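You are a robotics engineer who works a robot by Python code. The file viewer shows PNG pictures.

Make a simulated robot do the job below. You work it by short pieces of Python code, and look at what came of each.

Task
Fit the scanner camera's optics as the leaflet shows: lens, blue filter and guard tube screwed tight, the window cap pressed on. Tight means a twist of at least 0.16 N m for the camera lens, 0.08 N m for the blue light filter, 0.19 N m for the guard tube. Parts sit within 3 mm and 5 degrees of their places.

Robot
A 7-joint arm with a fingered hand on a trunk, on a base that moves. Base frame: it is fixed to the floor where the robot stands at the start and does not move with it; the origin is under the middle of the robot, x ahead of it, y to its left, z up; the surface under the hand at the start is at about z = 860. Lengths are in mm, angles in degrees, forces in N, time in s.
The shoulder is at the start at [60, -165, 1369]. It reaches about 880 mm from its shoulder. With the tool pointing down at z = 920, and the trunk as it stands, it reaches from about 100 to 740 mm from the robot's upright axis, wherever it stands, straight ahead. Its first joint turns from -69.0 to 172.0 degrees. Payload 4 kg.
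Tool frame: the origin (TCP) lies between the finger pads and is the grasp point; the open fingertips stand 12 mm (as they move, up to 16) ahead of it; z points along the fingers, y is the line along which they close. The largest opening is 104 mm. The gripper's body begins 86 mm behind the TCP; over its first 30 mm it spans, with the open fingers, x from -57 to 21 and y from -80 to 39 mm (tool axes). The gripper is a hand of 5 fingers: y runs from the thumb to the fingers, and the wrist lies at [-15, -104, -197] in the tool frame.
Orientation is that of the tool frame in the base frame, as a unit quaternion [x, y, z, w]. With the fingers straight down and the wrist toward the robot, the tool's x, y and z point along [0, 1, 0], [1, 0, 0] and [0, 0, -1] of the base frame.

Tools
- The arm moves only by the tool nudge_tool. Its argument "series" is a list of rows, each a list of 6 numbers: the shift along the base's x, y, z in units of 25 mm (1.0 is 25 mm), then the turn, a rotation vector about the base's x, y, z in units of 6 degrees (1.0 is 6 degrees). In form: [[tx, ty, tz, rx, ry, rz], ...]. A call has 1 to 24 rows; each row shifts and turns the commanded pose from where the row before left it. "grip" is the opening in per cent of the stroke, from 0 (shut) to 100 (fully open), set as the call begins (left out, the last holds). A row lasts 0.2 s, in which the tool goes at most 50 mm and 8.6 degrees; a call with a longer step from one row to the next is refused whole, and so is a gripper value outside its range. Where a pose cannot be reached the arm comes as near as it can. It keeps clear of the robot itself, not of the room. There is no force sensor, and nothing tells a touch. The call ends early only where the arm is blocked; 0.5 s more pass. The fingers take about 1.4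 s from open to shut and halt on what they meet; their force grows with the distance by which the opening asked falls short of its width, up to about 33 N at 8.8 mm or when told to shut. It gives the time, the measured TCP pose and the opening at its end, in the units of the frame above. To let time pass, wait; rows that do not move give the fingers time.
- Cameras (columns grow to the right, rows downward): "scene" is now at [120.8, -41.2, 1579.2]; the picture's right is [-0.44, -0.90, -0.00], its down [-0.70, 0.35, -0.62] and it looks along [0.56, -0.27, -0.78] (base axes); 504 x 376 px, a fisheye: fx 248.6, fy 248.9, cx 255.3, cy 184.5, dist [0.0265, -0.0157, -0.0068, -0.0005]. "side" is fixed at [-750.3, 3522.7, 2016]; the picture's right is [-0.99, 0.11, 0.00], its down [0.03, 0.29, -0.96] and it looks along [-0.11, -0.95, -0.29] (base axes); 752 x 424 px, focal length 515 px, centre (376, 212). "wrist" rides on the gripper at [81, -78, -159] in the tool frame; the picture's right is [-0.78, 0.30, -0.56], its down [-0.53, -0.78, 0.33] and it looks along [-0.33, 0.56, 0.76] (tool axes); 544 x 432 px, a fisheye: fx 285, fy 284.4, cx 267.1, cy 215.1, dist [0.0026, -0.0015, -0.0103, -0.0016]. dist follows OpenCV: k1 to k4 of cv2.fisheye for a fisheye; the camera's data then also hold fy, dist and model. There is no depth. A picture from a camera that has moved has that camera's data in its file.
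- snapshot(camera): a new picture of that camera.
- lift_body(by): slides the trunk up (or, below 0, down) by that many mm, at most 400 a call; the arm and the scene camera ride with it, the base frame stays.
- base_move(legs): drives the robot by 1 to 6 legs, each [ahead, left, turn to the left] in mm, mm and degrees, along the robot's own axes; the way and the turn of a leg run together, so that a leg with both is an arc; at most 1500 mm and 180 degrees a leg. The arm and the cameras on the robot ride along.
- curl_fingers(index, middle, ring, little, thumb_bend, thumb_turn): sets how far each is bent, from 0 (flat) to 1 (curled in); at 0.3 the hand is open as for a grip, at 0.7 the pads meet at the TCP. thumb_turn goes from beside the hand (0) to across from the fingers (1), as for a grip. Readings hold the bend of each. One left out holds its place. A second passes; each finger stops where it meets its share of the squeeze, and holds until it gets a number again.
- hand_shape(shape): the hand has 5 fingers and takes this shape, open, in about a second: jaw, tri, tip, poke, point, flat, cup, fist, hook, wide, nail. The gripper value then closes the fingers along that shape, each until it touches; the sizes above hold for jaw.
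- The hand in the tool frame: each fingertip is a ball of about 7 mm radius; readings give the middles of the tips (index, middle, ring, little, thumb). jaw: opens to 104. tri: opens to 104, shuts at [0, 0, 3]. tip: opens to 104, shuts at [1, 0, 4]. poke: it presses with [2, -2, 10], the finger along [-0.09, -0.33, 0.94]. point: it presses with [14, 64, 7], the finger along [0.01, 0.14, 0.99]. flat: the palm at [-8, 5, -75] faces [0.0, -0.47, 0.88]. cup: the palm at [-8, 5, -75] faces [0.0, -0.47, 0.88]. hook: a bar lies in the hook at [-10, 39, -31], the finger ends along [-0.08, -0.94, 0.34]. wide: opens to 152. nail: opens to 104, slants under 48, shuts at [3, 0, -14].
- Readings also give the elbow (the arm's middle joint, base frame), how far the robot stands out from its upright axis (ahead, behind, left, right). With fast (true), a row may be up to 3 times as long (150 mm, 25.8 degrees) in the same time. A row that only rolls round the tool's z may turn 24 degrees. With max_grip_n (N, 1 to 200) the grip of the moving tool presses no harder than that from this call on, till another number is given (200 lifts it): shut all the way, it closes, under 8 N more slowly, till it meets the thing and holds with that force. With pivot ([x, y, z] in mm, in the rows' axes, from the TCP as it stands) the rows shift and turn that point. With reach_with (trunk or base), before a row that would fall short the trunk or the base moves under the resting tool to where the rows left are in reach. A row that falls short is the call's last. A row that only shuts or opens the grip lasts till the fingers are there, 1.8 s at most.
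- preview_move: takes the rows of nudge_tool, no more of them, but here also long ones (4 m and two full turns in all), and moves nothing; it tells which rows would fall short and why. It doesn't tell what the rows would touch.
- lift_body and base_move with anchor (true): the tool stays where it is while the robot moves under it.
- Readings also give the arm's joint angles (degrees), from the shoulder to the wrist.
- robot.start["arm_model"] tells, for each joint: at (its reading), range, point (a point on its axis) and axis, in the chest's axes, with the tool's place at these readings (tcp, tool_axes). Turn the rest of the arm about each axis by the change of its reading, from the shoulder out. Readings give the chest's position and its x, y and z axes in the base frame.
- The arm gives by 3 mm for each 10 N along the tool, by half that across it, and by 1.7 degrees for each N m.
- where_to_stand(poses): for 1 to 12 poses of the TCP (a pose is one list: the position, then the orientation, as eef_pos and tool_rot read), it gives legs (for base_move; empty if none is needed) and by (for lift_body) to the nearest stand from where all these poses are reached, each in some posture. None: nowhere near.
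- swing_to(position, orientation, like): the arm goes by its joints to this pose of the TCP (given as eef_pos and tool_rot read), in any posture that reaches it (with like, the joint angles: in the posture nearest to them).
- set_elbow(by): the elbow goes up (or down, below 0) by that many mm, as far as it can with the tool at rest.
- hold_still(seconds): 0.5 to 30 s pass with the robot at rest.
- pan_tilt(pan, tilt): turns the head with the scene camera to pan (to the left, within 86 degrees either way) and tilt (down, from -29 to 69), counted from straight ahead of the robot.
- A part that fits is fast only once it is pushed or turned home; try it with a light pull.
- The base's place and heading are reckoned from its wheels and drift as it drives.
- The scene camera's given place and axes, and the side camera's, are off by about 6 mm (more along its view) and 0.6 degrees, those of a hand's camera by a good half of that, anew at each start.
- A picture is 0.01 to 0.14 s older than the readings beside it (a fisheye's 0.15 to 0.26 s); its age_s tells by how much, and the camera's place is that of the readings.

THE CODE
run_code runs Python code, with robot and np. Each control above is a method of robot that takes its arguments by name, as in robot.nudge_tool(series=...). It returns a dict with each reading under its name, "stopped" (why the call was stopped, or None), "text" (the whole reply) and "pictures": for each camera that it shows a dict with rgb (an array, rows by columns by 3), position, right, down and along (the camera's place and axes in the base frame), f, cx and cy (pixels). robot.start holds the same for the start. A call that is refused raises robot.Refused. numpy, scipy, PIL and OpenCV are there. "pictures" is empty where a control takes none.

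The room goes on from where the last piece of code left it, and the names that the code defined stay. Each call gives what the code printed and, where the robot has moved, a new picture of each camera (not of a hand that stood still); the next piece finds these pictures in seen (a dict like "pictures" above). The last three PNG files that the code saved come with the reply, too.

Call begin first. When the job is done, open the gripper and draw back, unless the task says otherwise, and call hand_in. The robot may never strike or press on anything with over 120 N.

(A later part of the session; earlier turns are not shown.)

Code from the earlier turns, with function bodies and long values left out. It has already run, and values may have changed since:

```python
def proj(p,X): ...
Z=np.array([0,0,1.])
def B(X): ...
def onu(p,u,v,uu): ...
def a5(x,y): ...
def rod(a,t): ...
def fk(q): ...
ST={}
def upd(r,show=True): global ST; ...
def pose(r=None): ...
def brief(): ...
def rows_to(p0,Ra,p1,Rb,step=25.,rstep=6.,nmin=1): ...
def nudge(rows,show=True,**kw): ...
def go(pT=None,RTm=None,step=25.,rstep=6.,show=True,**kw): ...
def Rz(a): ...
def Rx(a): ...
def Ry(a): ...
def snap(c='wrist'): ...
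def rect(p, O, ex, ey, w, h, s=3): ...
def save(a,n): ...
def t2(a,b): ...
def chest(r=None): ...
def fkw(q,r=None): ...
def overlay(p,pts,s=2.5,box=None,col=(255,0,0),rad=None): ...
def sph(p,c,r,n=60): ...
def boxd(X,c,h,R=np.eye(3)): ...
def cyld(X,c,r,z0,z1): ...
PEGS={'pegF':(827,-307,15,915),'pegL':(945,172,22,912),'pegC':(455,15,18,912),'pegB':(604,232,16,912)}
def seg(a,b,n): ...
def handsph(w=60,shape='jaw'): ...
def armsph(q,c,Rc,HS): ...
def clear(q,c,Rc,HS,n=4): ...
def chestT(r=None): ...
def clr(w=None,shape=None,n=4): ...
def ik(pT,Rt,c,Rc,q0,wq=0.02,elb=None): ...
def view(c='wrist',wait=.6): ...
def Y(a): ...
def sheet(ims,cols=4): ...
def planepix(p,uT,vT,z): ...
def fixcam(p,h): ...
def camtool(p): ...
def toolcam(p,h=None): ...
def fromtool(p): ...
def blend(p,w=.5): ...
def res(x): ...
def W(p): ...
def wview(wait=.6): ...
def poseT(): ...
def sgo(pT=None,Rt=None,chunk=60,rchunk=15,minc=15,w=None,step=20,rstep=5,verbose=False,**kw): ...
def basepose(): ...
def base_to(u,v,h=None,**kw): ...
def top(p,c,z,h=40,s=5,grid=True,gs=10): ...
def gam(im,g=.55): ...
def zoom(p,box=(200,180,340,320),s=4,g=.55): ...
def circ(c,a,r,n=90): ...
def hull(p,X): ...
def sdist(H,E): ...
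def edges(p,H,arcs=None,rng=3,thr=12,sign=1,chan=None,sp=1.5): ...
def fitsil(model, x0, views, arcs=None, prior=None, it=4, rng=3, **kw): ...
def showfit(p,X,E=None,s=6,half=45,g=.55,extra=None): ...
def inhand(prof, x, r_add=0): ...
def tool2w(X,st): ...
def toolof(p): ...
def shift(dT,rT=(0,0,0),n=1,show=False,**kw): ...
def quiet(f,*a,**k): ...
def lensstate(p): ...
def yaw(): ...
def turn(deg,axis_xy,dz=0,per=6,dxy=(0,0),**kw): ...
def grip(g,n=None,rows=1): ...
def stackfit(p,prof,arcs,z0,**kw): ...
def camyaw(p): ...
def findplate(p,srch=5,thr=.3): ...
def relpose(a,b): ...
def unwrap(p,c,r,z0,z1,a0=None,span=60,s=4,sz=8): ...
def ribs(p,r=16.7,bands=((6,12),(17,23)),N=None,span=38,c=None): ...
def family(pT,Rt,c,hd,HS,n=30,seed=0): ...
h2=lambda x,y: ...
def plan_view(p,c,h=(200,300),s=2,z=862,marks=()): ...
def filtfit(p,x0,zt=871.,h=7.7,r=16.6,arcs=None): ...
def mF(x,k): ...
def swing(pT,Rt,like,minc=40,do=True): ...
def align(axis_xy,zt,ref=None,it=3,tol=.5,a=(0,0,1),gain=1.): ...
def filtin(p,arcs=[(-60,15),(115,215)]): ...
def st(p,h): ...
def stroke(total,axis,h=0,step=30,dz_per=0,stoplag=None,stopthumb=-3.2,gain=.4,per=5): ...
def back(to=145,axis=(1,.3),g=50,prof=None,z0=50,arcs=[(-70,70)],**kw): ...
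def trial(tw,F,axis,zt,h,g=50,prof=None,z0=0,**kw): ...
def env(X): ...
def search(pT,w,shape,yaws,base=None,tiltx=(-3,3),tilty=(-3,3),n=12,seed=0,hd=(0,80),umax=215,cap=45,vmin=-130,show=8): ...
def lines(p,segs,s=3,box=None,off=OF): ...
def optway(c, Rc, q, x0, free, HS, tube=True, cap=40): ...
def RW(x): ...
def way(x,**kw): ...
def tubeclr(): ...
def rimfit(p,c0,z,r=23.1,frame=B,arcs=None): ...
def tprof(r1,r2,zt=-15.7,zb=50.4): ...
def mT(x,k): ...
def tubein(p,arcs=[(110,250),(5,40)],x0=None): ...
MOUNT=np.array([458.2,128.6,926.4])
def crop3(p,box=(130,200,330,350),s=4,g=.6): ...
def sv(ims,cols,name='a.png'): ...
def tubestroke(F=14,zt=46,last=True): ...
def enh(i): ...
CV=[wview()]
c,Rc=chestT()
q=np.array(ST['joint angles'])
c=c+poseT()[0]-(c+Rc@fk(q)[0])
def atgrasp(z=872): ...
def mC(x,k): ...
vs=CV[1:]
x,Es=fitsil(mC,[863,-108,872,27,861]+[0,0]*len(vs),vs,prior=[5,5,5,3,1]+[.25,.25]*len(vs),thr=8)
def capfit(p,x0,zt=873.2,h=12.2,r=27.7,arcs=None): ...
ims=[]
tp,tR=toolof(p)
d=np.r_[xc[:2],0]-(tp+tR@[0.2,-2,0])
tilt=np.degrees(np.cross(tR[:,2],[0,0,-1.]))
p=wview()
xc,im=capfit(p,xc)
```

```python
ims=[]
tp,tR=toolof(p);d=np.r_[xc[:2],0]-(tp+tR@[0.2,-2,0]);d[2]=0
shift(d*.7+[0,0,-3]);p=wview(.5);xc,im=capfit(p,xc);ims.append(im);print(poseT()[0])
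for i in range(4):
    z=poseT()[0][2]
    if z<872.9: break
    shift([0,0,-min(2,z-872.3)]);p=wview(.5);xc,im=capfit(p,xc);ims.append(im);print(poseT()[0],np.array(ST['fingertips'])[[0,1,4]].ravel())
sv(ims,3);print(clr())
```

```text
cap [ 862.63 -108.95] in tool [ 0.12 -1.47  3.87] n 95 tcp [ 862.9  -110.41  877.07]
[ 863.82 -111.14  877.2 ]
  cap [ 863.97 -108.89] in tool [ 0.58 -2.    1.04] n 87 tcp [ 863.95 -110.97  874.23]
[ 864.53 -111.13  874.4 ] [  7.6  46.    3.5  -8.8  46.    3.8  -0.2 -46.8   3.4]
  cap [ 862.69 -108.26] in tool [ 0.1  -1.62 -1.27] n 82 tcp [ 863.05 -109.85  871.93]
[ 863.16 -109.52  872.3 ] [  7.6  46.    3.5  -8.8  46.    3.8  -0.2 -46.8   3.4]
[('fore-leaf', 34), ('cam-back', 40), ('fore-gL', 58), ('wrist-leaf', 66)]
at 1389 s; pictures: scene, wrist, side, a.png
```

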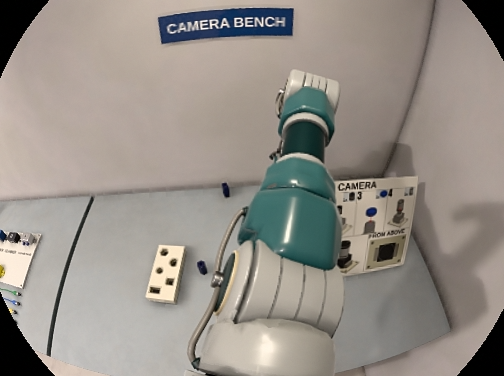

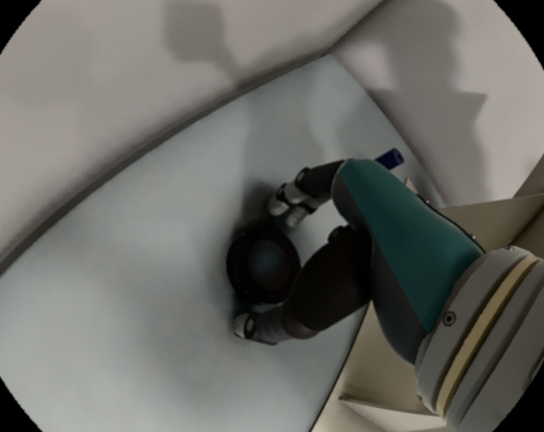

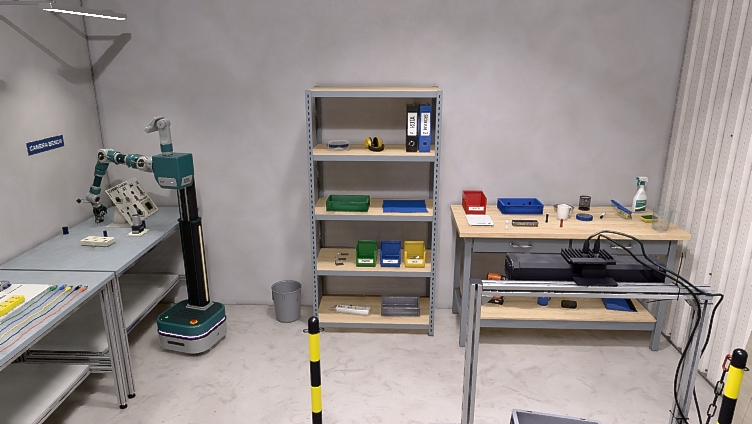

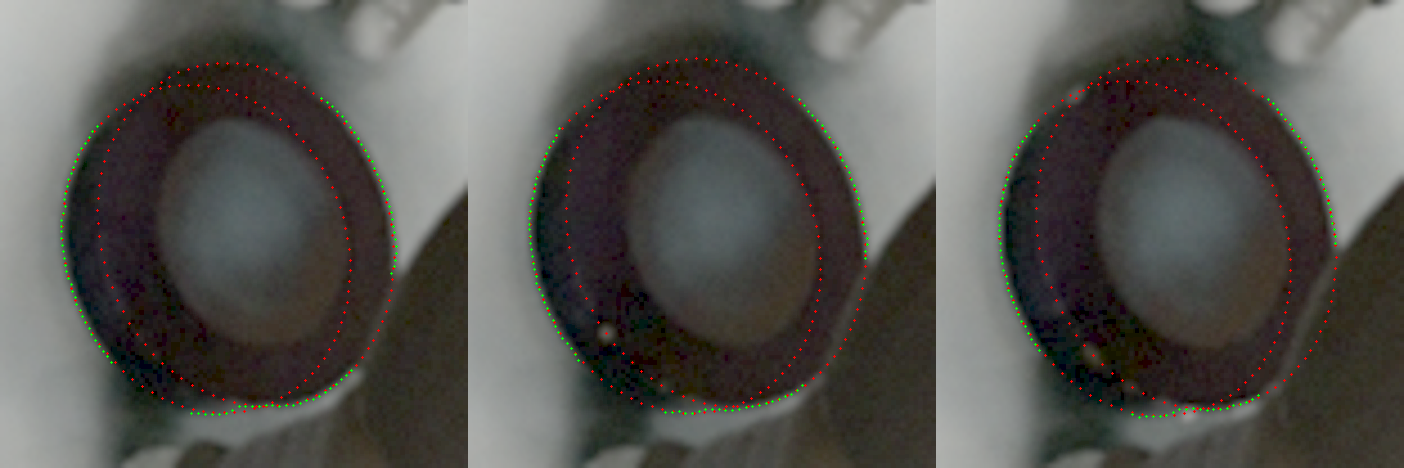

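```python
p0=p
grip(0,5);pa=wview();print(ST['gripper_width'],np.array(ST['fingertips'])[[0,1,4]].ravel(),poseT()[0])
grip(0,12,2);pb=wview();print(ST['gripper_width'],np.array(ST['fingertips'])[[0,1,4]].ravel(),poseT()[0])
shift([0,0,9],n=3);pc=wview();print(ST['gripper_width'],np.array(ST['fingertips'])[[0,1,4]].ravel(),poseT()[0])
sv([zoom(q,(205,195,335,335),4,.45) for q in (p0,pa,pb,pc)],2)
```

```text
50.4 [  8.9  32.    4.1  -8.6  31.7   4.1   0.4 -33.6   3. ] [ 863.27 -109.6   872.3 ]
47.8 [  8.9  32.    4.1  -9.6  30.2   3.8   0.1 -32.3   2.5] [ 863.26 -109.5   872.3 ]
47.8 [  8.9  32.    4.1  -9.6  30.2   3.8   0.1 -32.3   2.5] [ 863.72 -109.84  880.5 ]
at 1394 s; pictures: scene, wrist, side, a.png
```

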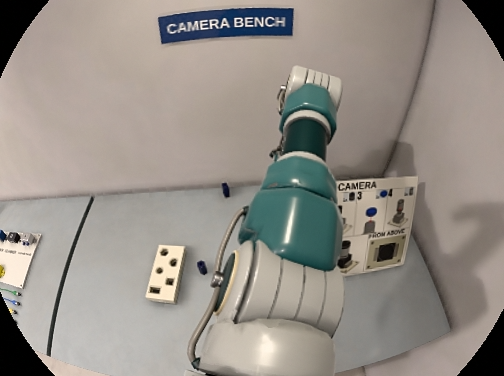

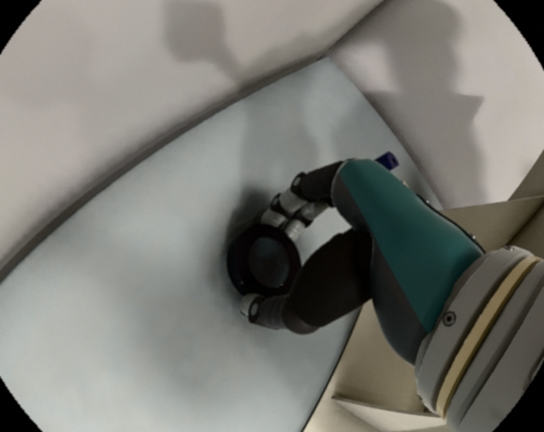

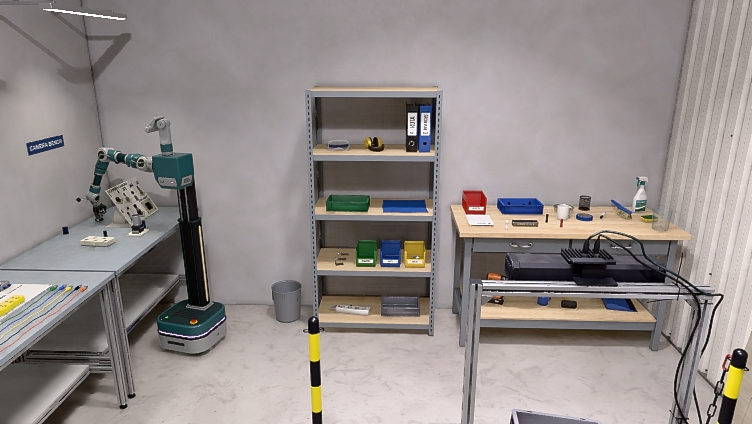

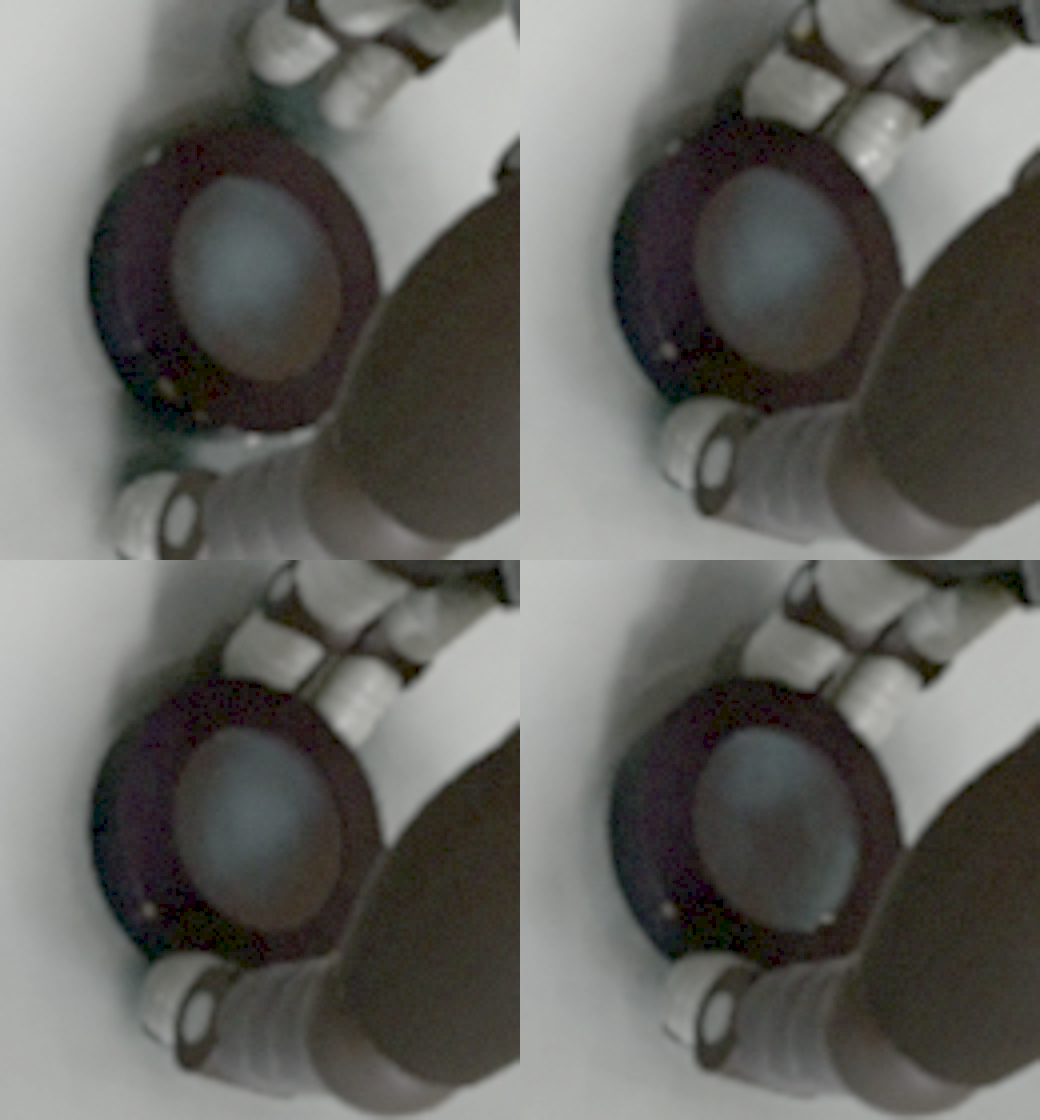

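```python
upd(robot.lift_body(by=55));print(clr())
ok=sgo([862,-108,1030],Y(-73),chunk=35,minc=25)
upd(robot.set_elbow(by=-25));print(clr())
if ok: ok=sgo([856,-105,1200],Y(-70),chunk=60,minc=25)
print(ST['gripper_width'])
pd=wview()
sv([zoom(q,(205,195,335,335),4,.45) for q in (pc,pd)],2)
```

```text
t 1395.6 stop None | tcpT [ 864.69 -110.9   935.5 ] zT [0.003, 0.003, -1.0] yT [0.272, -0.962, -0.002] w 47.8 q [19.7, 101.7, -100.2, 80.8, 84.0, -39.4, 144.2] elbT [ 677.84  -21.73 1422.7 ] chestz 1378.6 base [192.1, 36.4, 66.1]
[('cam-back', 39), ('wrist-leaf', 53), ('fore-leaf', 59), ('fore-gL', 79)]
t 1398.0 stop None | tcpT [ 858.1  -107.59 1031.8 ] zT [-0.005, -0.003, -1.0] yT [0.295, -0.956, 0.002] w 47.8 q [19.8, 116.8, -94.2, 92.5, 85.6, -44.9, 137.4] elbT [ 645.09  -45.04 1506.8 ] chestz 1378.2 base [192.1, 36.4, 66.1]
   clr [('cam-back', 46), ('flange-leaf', 82), ('palm-leaf', 89), ('wrist-leaf', 89)]
t 1399.0 stop None | tcpT [ 858.54 -107.82 1030.8 ] zT [-0.006, -0.001, -1.0] yT [0.295, -0.956, -0.0] w 47.9 q [40.2, 118.3, -102.6, 92.5, 77.8, -54.8, 135.4] elbT [ 630.69  -90.96 1484.8 ] chestz 1377.7 base [192.1, 36.4, 66.1]
[('cam-back', 46), ('flange-leaf', 83), ('wrist-leaf', 89), ('palm-leaf', 89)]
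t 1402.3 stop None | tcpT [ 855.21 -104.71 1198.  ] zT [-0.002, -0.001, -1.0] yT [0.344, -0.939, -0.0] w 47.8 q [37.8, 138.2, -84.6, 100.3, 86.4, -67.2, 117.6] elbT [ 552.04 -120.43 1570.1 ] chestz 1377.8 base [192.1, 36.4, 66.1]
   clr [('cam-back', 56), ('palm-back', 91), ('fing-back', 93), ('thumb-leaf', 141)]
47.8
at 1403 s; pictures: scene, wrist, side, a.png
```

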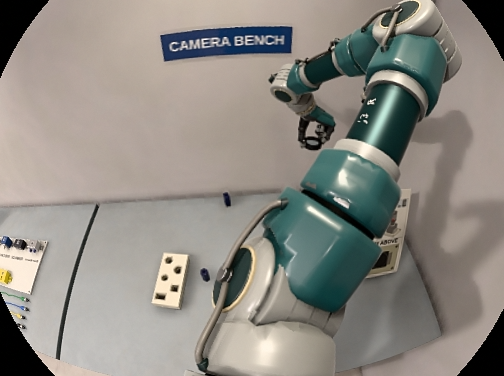

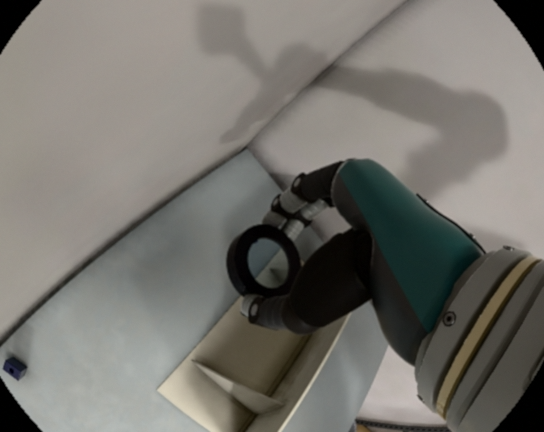

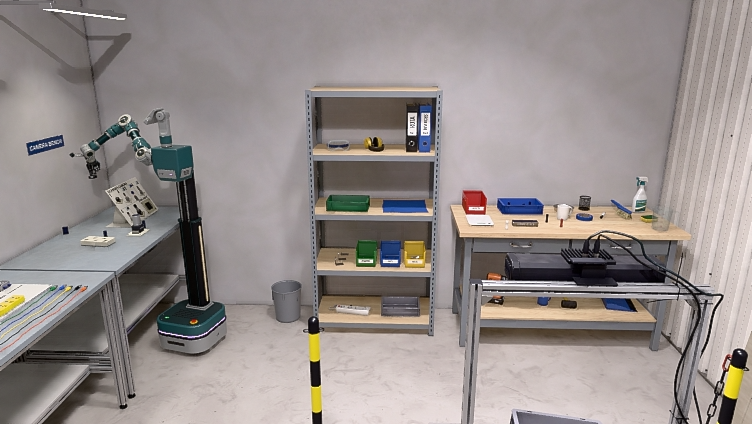

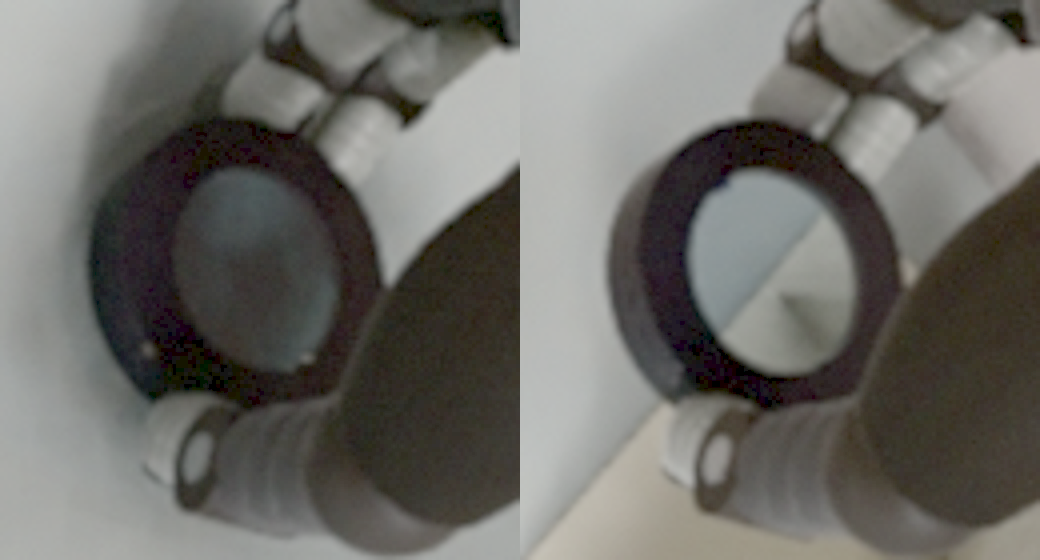

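```python
upd(robot.set_elbow(by=-130));print(clr())
ok=sgo([790,70,1240],Y(-35),chunk=70,rchunk=12,minc=25)
if ok: ok=sgo([700,300,1250],Y(20),chunk=90,rchunk=15,minc=25)
if ok:
    base_to(100,90);base_to(12,322,0)
    OFF=np.zeros(3)
    print(clr())
```

```text
t 1404.3 stop None | tcpT [ 855.09 -105.23 1197.6 ] zT [-0.001, 0.002, -1.0] yT [0.344, -0.939, -0.002] w 47.8 q [75.4, 135.8, -85.9, 100.4, 64.4, -95.1, 110.4] elbT [ 541.44 -192.88 1437.8 ] chestz 1379.0 base [192.1, 36.4, 66.1]
[('cam-back', 56), ('palm-back', 91), ('fing-back', 93), ('thumb-leaf', 141)]
t 1407.9 stop None | tcpT [ 791.74   69.11 1239.3 ] zT [-0.001, 0.006, -1.0] yT [0.818, -0.575, -0.005] w 47.8 q [73.1, 131.0, -71.6, 124.4, 66.2, -97.4, 103.5] elbT [ 563.72 -177.6  1449.  ] chestz 1379.3 base [192.1, 36.4, 66.1]
   clr [('thumb-leaf', 136), ('palm-back', 137), ('fing-back', 137), ('fing-gL', 142)]
t 1413.3 stop None | tcpT [ 699.52  299.11 1250.5 ] zT [0.001, -0.003, -1.0] yT [0.939, 0.344, -0.0] w 47.5 q [72.2, 104.5, -60.0, 132.3, 64.8, -92.1, 81.8] elbT [ 663.71  -61.63 1407.5 ] chestz 1379.1 base [192.1, 36.4, 66.1]
   clr [('fing-back', 212), ('palm-back', 212), ('elbow-leaf', 230), ('upper-leaf', 233)]
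t 1415.0 stop None | tcpT [ 617.11  322.71 1252.1 ] zT [0.001, -0.003, -1.0] yT [0.937, 0.349, -0.0] w 47.2 q [72.2, 104.5, -60.0, 132.2, 64.8, -92.1, 81.7] elbT [ 579.24  -37.75 1410.2 ] chestz 1380.3 base [113.0, 78.9, 66.6]
   baseT [99.27 95.61 75.6 ]
t 1420.3 stop None | tcpT [ 344.95 -140.67 1251.1 ] zT [-0.004, -0.001, -1.0] yT [0.533, -0.846, -0.001] w 47.4 q [72.2, 104.5, -59.9, 132.3, 64.8, -92.2, 81.8] elbT [ -15.19 -179.59 1409.3 ] chestz 1380.7 base [56.8, 308.7, -11.8]
   baseT [  7.81 313.78  -2.8 ]
[('elbow-right', 271), ('upper-right', 274), ('fing-right', 297), ('palm-right', 297)]
at 1420 s; pictures: scene, wrist, side
```

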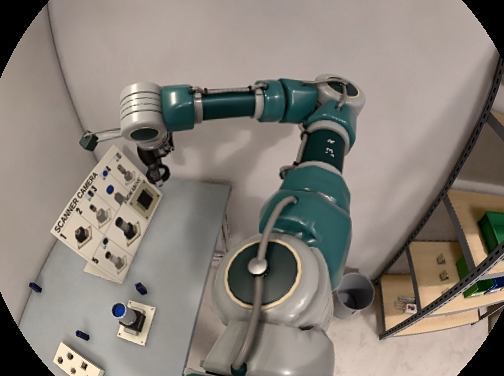

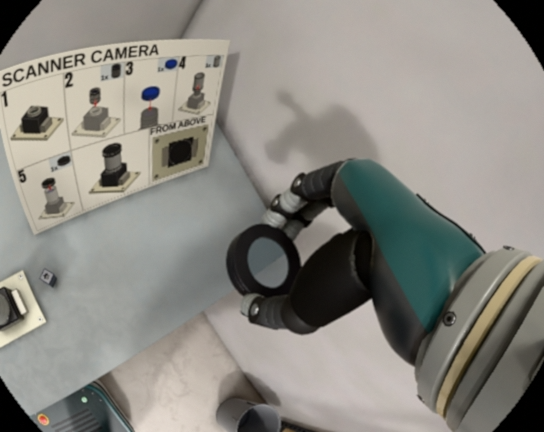

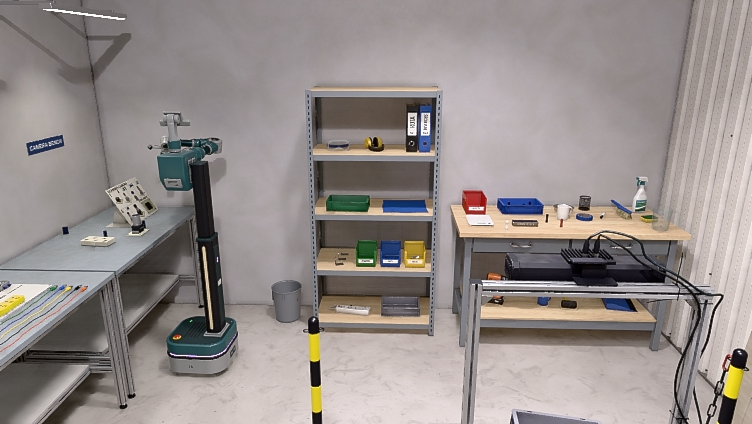

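```python
ok=sgo([460,130,1260],Y(20),chunk=120,rchunk=30)
if ok: ok=sgo([380,270,1440],Y(90),chunk=120,rchunk=30)
upd(robot.pan_tilt(pan=-12,tilt=10),False)
SV=[];WV=[]
for a in (90,35,135):
    if ok and sgo([370,255,1565],Y(a),chunk=100,rchunk=30): SV.append(view('scene'));WV.append(wview(.5))
ims=[]
for p in SV:
    c=proj(p,pose(p['st'])[0]).round().astype(int);ims.append(zoom(p,(c[0]-42,c[1]-35,c[0]+42,c[1]+35),5.5,.6))
for p in WV: ims.append(zoom(p,(222,218,306,288+0),5.5,.6))
sv(ims,3)
```

```text
t 1425.4 stop None | tcpT [ 460.52  127.51 1260.6 ] zT [0.006, 0.003, -1.0] yT [0.94, 0.34, 0.007] w 47.1 q [73.1, 67.7, -55.0, 129.5, 74.8, -79.0, 36.8] elbT [ 187.68 -165.98 1355.2 ] chestz 1384.4 base [56.9, 308.8, -11.8]
   clr [('fing-gL', 243), ('thumb-stack', 246), ('fing-stack', 247), ('fing-leaf', 260)]
t 1430.6 stop None | tcpT [ 379.34  269.97 1441.1 ] zT [0.01, 0.007, -1.0] yT [0.001, 1.0, 0.007] w 47.1 q [96.4, 37.4, -46.5, 107.8, 120.5, -95.2, -8.2] elbT [ 325.82  -56.93 1416.2 ] chestz 1372.7 base [56.8, 308.8, -11.8]
   clr [('elbow-right', 396), ('upper-stack', 397), ('upper-right', 399), ('elbow-stack', 399)]
t 1434.7 stop None | tcpT [ 369.23  254.49 1564.2 ] zT [0.0, -0.004, -1.0] yT [-0.005, 1.0, -0.004] w 47.1 q [112.5, 30.5, -45.7, 87.7, 127.3, -106.7, -8.0] elbT [ 326.56  -21.38 1499.9 ] chestz 1372.9 base [56.8, 308.8, -11.8]
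   clr [('elbow-right', 430), ('upper-right', 433), ('upper-stack', 440), ('elbow-gL', 467)]
t 1439.0 stop None | tcpT [ 369.5   255.35 1563.  ] zT [-0.003, -0.001, -1.0] yT [0.821, 0.571, -0.003] w 46.9 q [127.4, 37.5, -59.5, 100.5, 111.1, -102.6, 39.7] elbT [ 268.77  -52.81 1552.6 ] chestz 1372.3 base [56.8, 308.8, -11.8]
   clr [('elbow-right', 400), ('upper-right', 403), ('upper-stack', 459), ('fing-gL', 481)]
t 1446.5 stop None | tcpT [ 370.93  253.35 1564.6 ] zT [0.002, 0.005, -1.0] yT [-0.707, 0.707, 0.003] w 47.5 q [120.9, 26.1, -64.9, 73.5, 152.2, -115.2, -52.2] elbT [ 320.49    1.66 1542.6 ] chestz 1374.4 base [56.8, 308.8, -11.8]
   clr [('upper-stack', 451), ('elbow-right', 456), ('upper-right', 459), ('wrist-back', 480)]
at 1448 s; pictures: scene, wrist, side, a.png
```

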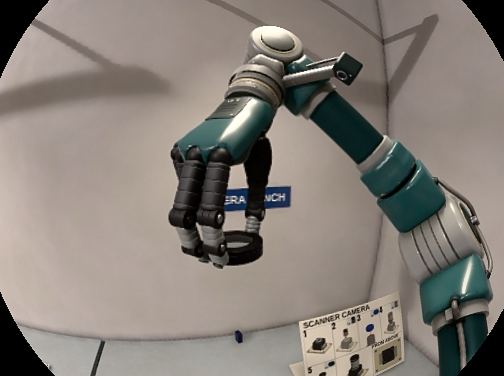

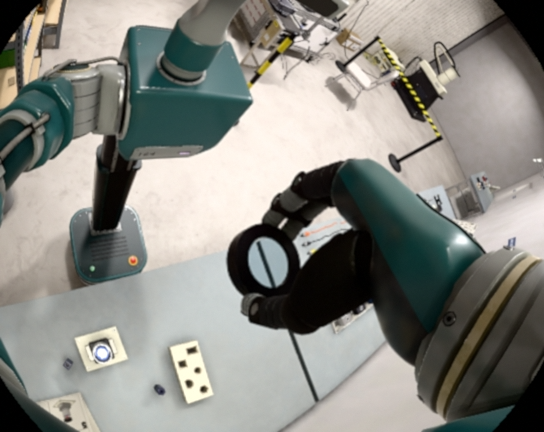

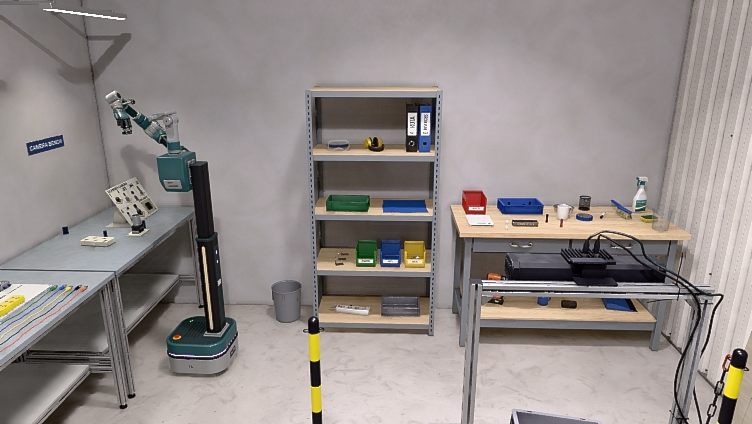

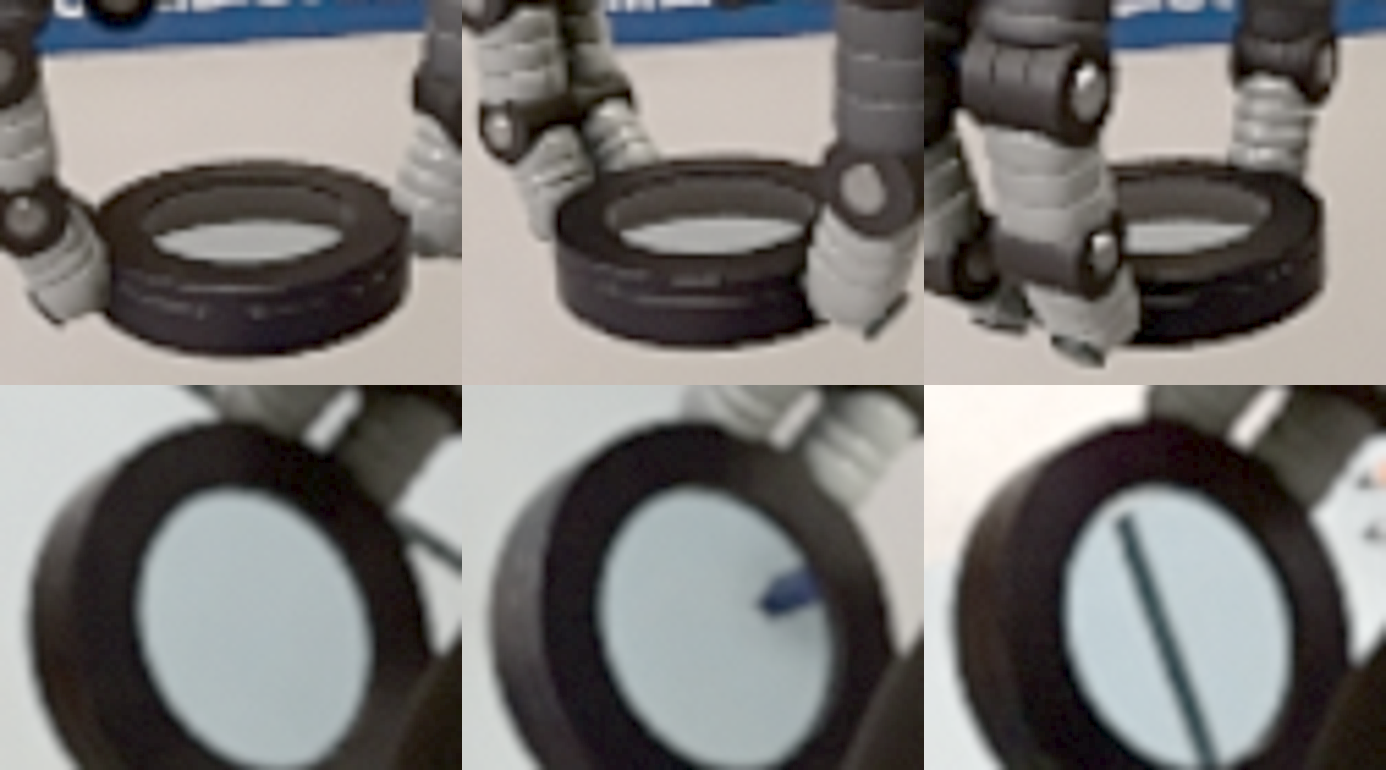

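```python
def mK(x,k):
    p=SV[k]
    return tool2w(inhand([(-1.2,x[2]),(-1.2+x[3],x[2])],[0.2,-0.5,x[0],x[1],0]),p['st'])+x[4+2*k]*p['right']+x[5+2*k]*p['down']
arcs=[[(215,355),(25,150)],[(160,320),(50,110)],[(260,375),(60,110)]]
x,Es=fitsil(mK,[0,0,27.3,12,2.3,3.8,2.3,3.8,2.3,3.8],SV,arcs=arcs,thr=12,rng=4,it=6,prior=[20,20,2,3]+[5]*6)
ims=[showfit(p,mK(x,k),E,6,38,.6) for k,(p,E) in enumerate(zip(SV,Es))]
CAP=[(-1.2,27.5),(10.9,27.5)]
def capin(q,x0=[.2,-.5,0,0,0],pt=3):
    v=toolcam(q);xf,E=fitsil(lambda x,k:inhand(CAP,x),x0,[v],arcs=[[(0,40),(100,235)]],prior=[5,5,pt,pt,.3],thr=8)
    return xf,showfit(v,inhand(CAP,xf),E[0],4.75,48,.6)
for q in [pd]+WV[:2]:
    xf,im=capin(q);ims.append(im)
sv(ims,3)
```

```text
fit [-0.5   0.02 27.29 11.37  1.76  5.29  2.53  4.12  0.66  4.54] n [73, 60, 45] med|r| 0.14
fit [ 0.57 -0.48 -1.79  0.2  -0.02] n [77] med|r| 0.12
fit [ 0.52  0.14 -1.32 -0.44 -0.01] n [73] med|r| 0.1
fit [ 0.55  0.15 -1.19  0.17 -0.01] n [77] med|r| 0.1
at 1448 s; pictures: a.png
```

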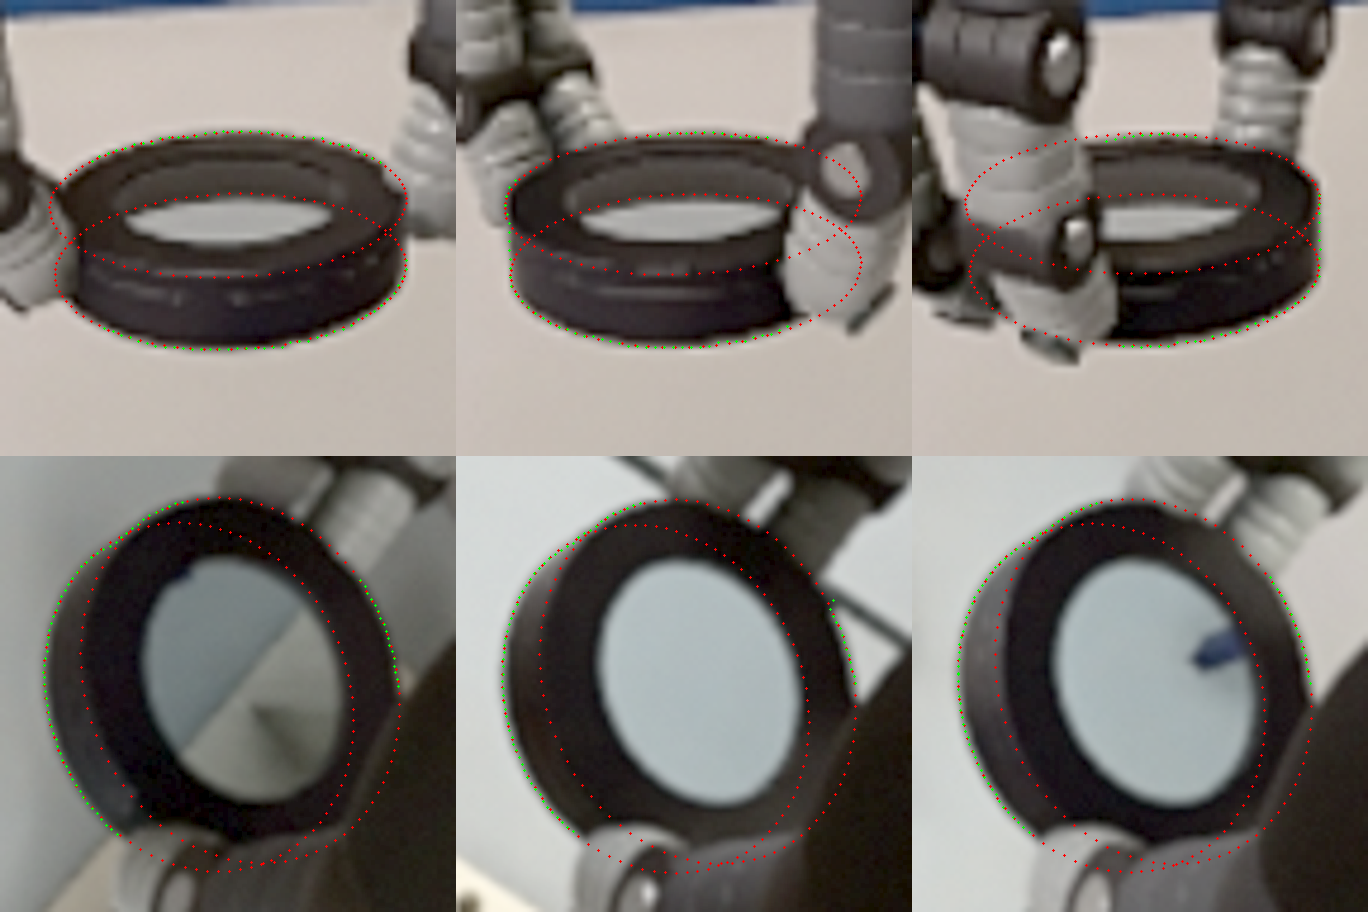

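```python
ok=sgo([420,200,1400],Y(90),chunk=100,rchunk=30)
ok=ok and sgo([458,129,1150],Y(70),chunk=100,rchunk=30)
upd(robot.set_elbow(by=float(1330-ST['elbow'][2])))
ok=ok and sgo([458,129,1060],Y(57),chunk=100,rchunk=30)
upd(robot.pan_tilt(pan=-28,tilt=60),False)
p=wview();m_=findplate(p,srch=14)
save(plan_view(p,(458,129),(90,110),4,z=870,marks=[(503,186,870),(420,186,870),(503,73,870),(420,73,870)]),'a.png')
```

```text
t 1450.8 stop None | tcpT [ 420.12  201.7  1397.4 ] zT [0.006, -0.004, -1.0] yT [-0.003, 1.0, -0.004] w 47.5 q [110.3, 53.7, -76.7, 105.1, 131.2, -83.7, -32.2] elbT [ 249.67 -123.36 1457.6 ] chestz 1377.1 base [56.8, 308.7, -11.8]
   clr [('elbow-right', 330), ('upper-right', 333), ('fing-gL', 358), ('palm-gL', 376)]
t 1455.4 stop None | tcpT [ 456.37  126.25 1146.8 ] zT [0.002, -0.004, -1.0] yT [0.34, 0.941, -0.003] w 47.5 q [80.7, 70.1, -85.6, 114.3, 105.5, -55.7, -35.5] elbT [ 178.97 -169.79 1366.1 ] chestz 1383.2 base [56.8, 308.7, -11.8]
   clr [('fing-stack', 133), ('thumb-stack', 133), ('fing-gL', 199), ('palm-gL', 209)]
t 1456.6 stop None | tcpT [ 457.07  126.96 1146.5 ] zT [0.004, -0.004, -1.0] yT [0.34, 0.941, -0.003] w 47.5 q [69.1, 69.1, -70.8, 114.3, 102.4, -60.7, -33.9] elbT [ 177.43 -170.34 1333.9 ] chestz 1378.2 base [56.8, 308.8, -11.8]
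t 1458.0 stop None | tcpT [ 462.63  130.17 1062.5 ] zT [-0.003, 0.005, -1.0] yT [0.544, 0.839, 0.002] w 46.6 q [59.9, 68.6, -75.7, 114.9, 85.7, -46.4, -18.9] elbT [ 172.17 -163.99 1310.5 ] chestz 1378.2 base [56.8, 308.7, -11.8]
   clr [('fing-stack', 48), ('thumb-stack', 49), ('thumb-pegC', 155), ('palm-gL', 179)]
  mount [457.04 125.24 926.64  -0.62] n [(1, 0.8), (2, 0.95), (3, 0.72)] res 1.4 in tool [  1.3   -6.61 136.41]
at 1460 s; pictures: scene, wrist, side, a.png
```

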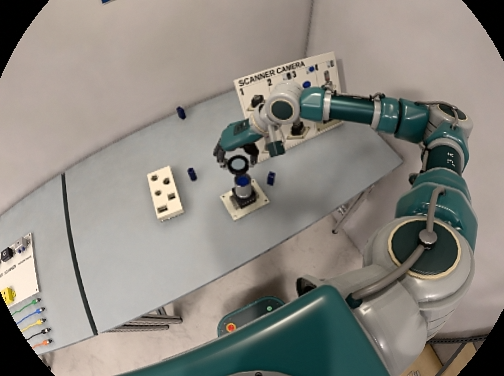

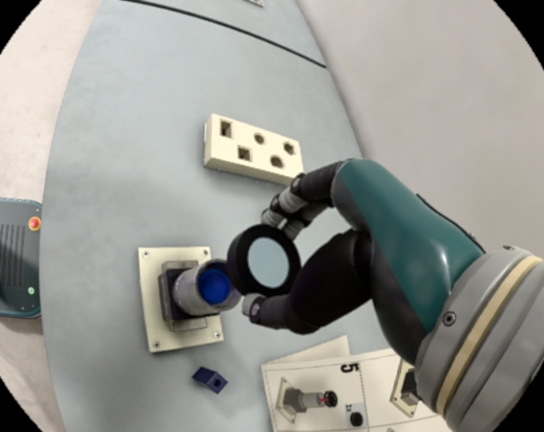

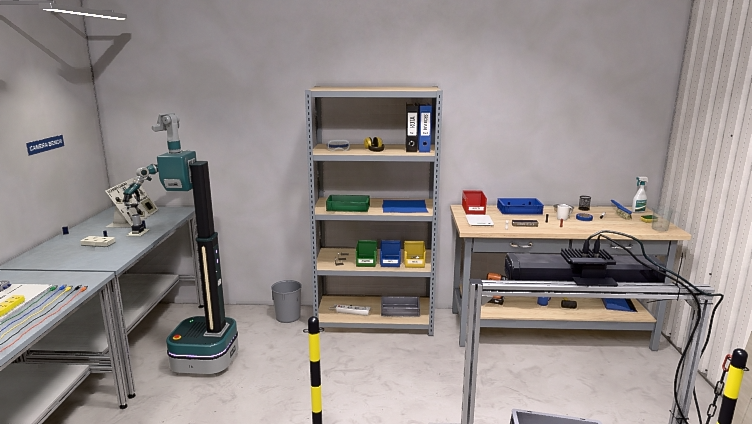

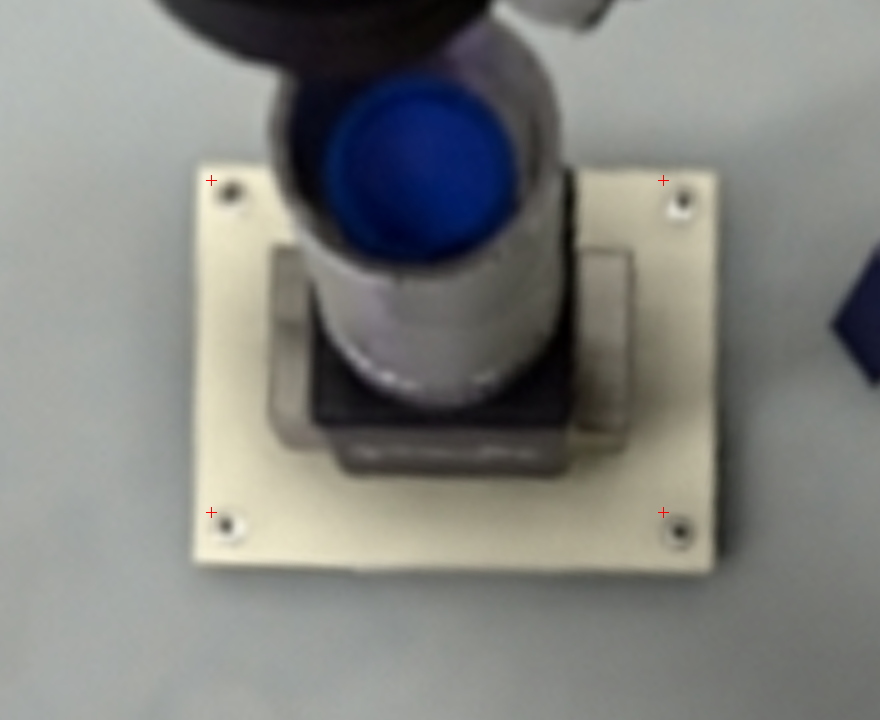

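```python
MOUNT[:2]=m_[:2];MYAW=-.7
m_=findplate(p);MOUNT[:2]=m_[:2];MYAW=m_[3];PEGS['stack']=(MOUNT[0],MOUNT[1],38,1002)
ims=[]
def capview(p):
    xf,im=capin(p,pt=1.)
    m=quiet(findplate,p);tp,tR=toolof(p);mt=tR.T@(m[:3]+[0,0,62.5]-tp)
    print('tube top in tool',mt,'cap',xf[:4],'tcp',poseT()[0],'w',ST['gripper_width'],np.array(ST['fingertips'])[[0,1,4]].ravel())
    v=toolcam(p);X=inhand(CAP,xf)
    tb=(np.vstack([circ(m[:3]+[0,0,62.5],Z,24.2),circ(m[:3]+[0,0,62.5],Z,21.7)])-tp)@tR
    return mt,tR,xf,showfit(v,X,None,5,55,.6,extra=tb)
p=align((0.5,0.1),10.6,ref=(0,0,62.5+22),it=3,tol=.6)
mt,tR,xf,im=capview(p);ims.append(im)
p=align((0.5,0.1),10.6,ref=(0,0,62.5+7),it=4,tol=.4,gain=.7)
mt,tR,xf,im=capview(p);ims.append(im)
sv(ims,2)
```

```text
mount [457.18 125.16 926.72  -0.79] n [(0, 0.7), (1, 0.8), (2, 0.95), (3, 0.72)] res 0.8 in tool [  1.14  -6.6  136.34]
  mount [457.19 125.17 926.69  -0.83] n [(0, 0.74), (1, 0.85), (2, 0.99), (3, 0.75)] res 1.2 in tool [  1.15  -6.59 136.37]
  need [ -4.3   -4.84 -41.28] tilt [-0.18 -0.05 -0.  ]
  mount [456.66 124.64 926.63  -0.62] n [(0, 1.01), (1, 0.88), (2, 1.24), (3, 0.76)] res 0.7 in tool [ 0.06  1.12 95.19]
  need [ 0.84  0.86 -0.09] tilt [-0.17 -0.05 -0.  ]
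  mount [456.47 125.34 926.52  -0.65] n [(0, 0.96), (1, 0.89), (2, 1.23), (3, 0.79)] res 1.1 in tool [-0.35 -0.32 94.39]
  need [ 0.34 -0.51  0.71] tilt [-0.21 -0.1  -0.  ]
fit [ 1.26 -0.15 -2.24  0.33 -0.04] n [48] med|r| 0.1
tube top in tool [-0.14 -0.19 31.89] cap [ 1.26 -0.15 -2.24  0.33] tcp [ 456.77  124.99 1020.9 ] w 46.6 [  9.1  31.4   3.6  -7.8  30.8   4.3   0.  -31.5   3.1]
  mount [456.38 125.23 926.67  -0.65] n [(0, 0.85), (1, 0.78), (2, 1.09), (3, 0.68)] res 0.6 in tool [-0.25 -0.38 94.34]
  need [  0.23  -0.51 -14.25] tilt [-0.21 -0.09 -0.  ]
  mount [456.47 124.86 926.79  -0.66] n [(0, 0.8), (1, 0.85), (2, 1.23), (3, 0.74)] res 0.9 in tool [ 0.42  0.44 81.34]
  need [ 0.18  0.47 -1.23] tilt [-0.19 -0.06 -0.  ]
  mount [456.16 125.92 926.57  -0.58] n [(0, 0.92), (1, 0.85), (2, 1.36), (3, 0.85)] res 0.7 in tool [ 0.26 -0.09 79.12]
  need [ 0.01 -0.1   0.98] tilt [-0.16 -0.07 -0.  ]
fit [ 1.19 -0.1  -1.47  0.37 -0.06] n [78] med|r| 0.1
tube top in tool [ 0.42  0.01 16.62] cap [ 1.19 -0.1  -1.47  0.37] tcp [ 455.89  125.46 1005.7 ] w 46.7 [  9.1  31.4   3.6  -7.8  30.8   4.3   0.9 -31.7   2.5]
at 1468 s; pictures: scene, wrist, side, a.png
```

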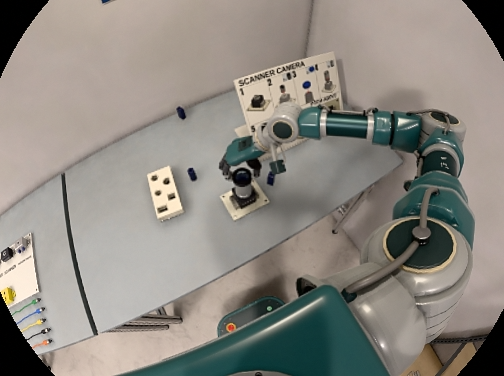

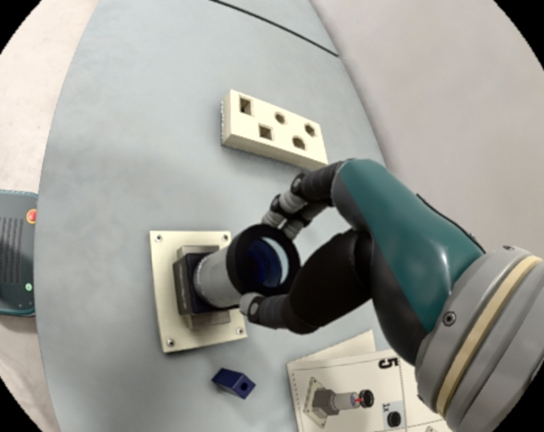

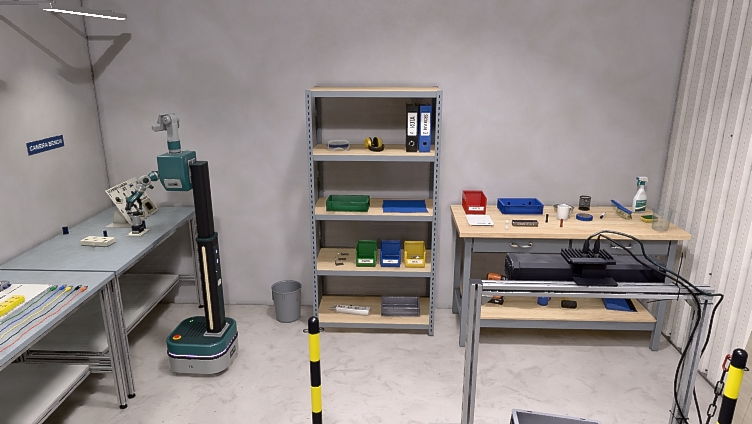

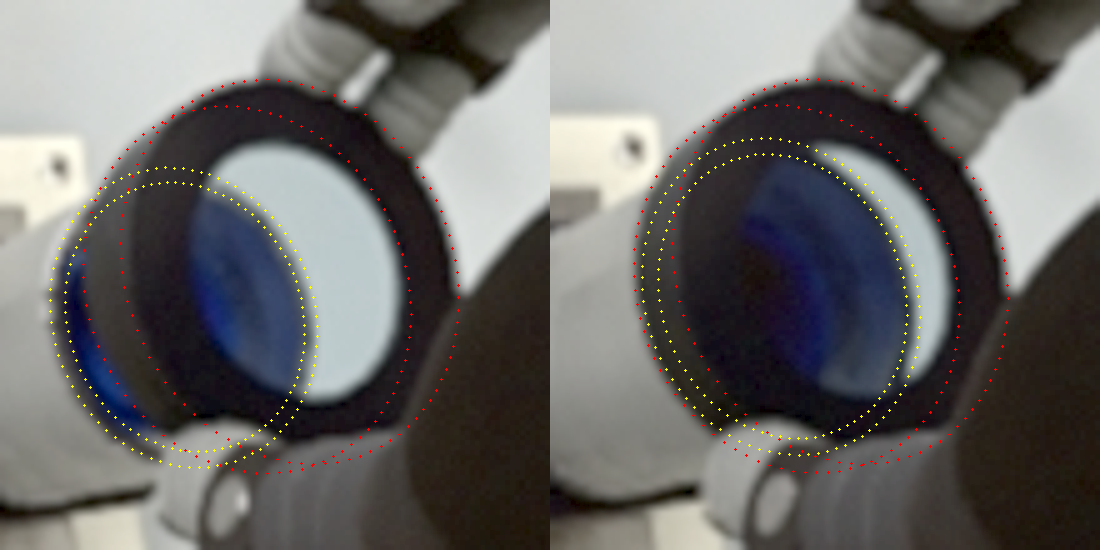

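```python
ims=[]
for i in range(5):
    d=tR@np.r_[(mt[:2]-[.85,0.])*.6,0];d=np.clip(d,-.6,.6);d[2]=-1.5
    shift(d);p=wview();mt,tR,xf,im=quiet(capview,p);ims.append(im)
    print('tube top in tool',mt,'cap',xf[:4],'tcp',poseT()[0],'w',ST['gripper_width'],np.array(ST['fingertips'])[[0,1,4]].ravel())
sv(ims,3)
```

```text
tube top in tool [ 1.31  0.61 16.01] cap [ 1.19 -0.05 -1.45  0.24] tcp [ 456.87  123.09 1005.1 ] w 46.7 [  9.1  31.4   3.6  -7.8  30.8   4.3   0.9 -31.7   2.5]
tube top in tool [ 0.67  0.21 14.38] cap [ 0.53  0.14 -1.01  0.26] tcp [ 455.71  124.02 1003.6 ] w 46.6 [  9.1  31.4   3.6  -7.8  30.8   4.3   0.2 -31.6   2.3]
tube top in tool [ 0.36  0.94 13.11] cap [ 0.6   0.1  -0.83  0.48] tcp [ 456.19  124.19 1002.  ] w 46.6 [  9.1  31.4   3.6 -10.3  31.1   4.3   0.2 -31.6   2.3]
tube top in tool [ 1.51  0.43 11.03] cap [ 0.6   0.09 -0.6   0.47] tcp [ 458.65  123.98 1000.6 ] w 46.6 [  9.1  31.4   3.6 -10.3  31.1   4.3   0.2 -31.6   2.3]
tube top in tool [ 0.94 -0.73  9.78] cap [ 0.5   0.13  0.21 -0.12] tcp [457.63 124.02 998.5 ] w 46.7 [  9.1  31.4   3.6 -10.3  31.1   4.3   0.2 -31.6   2.3]
at 1474 s; pictures: scene, wrist, side, a.png
```

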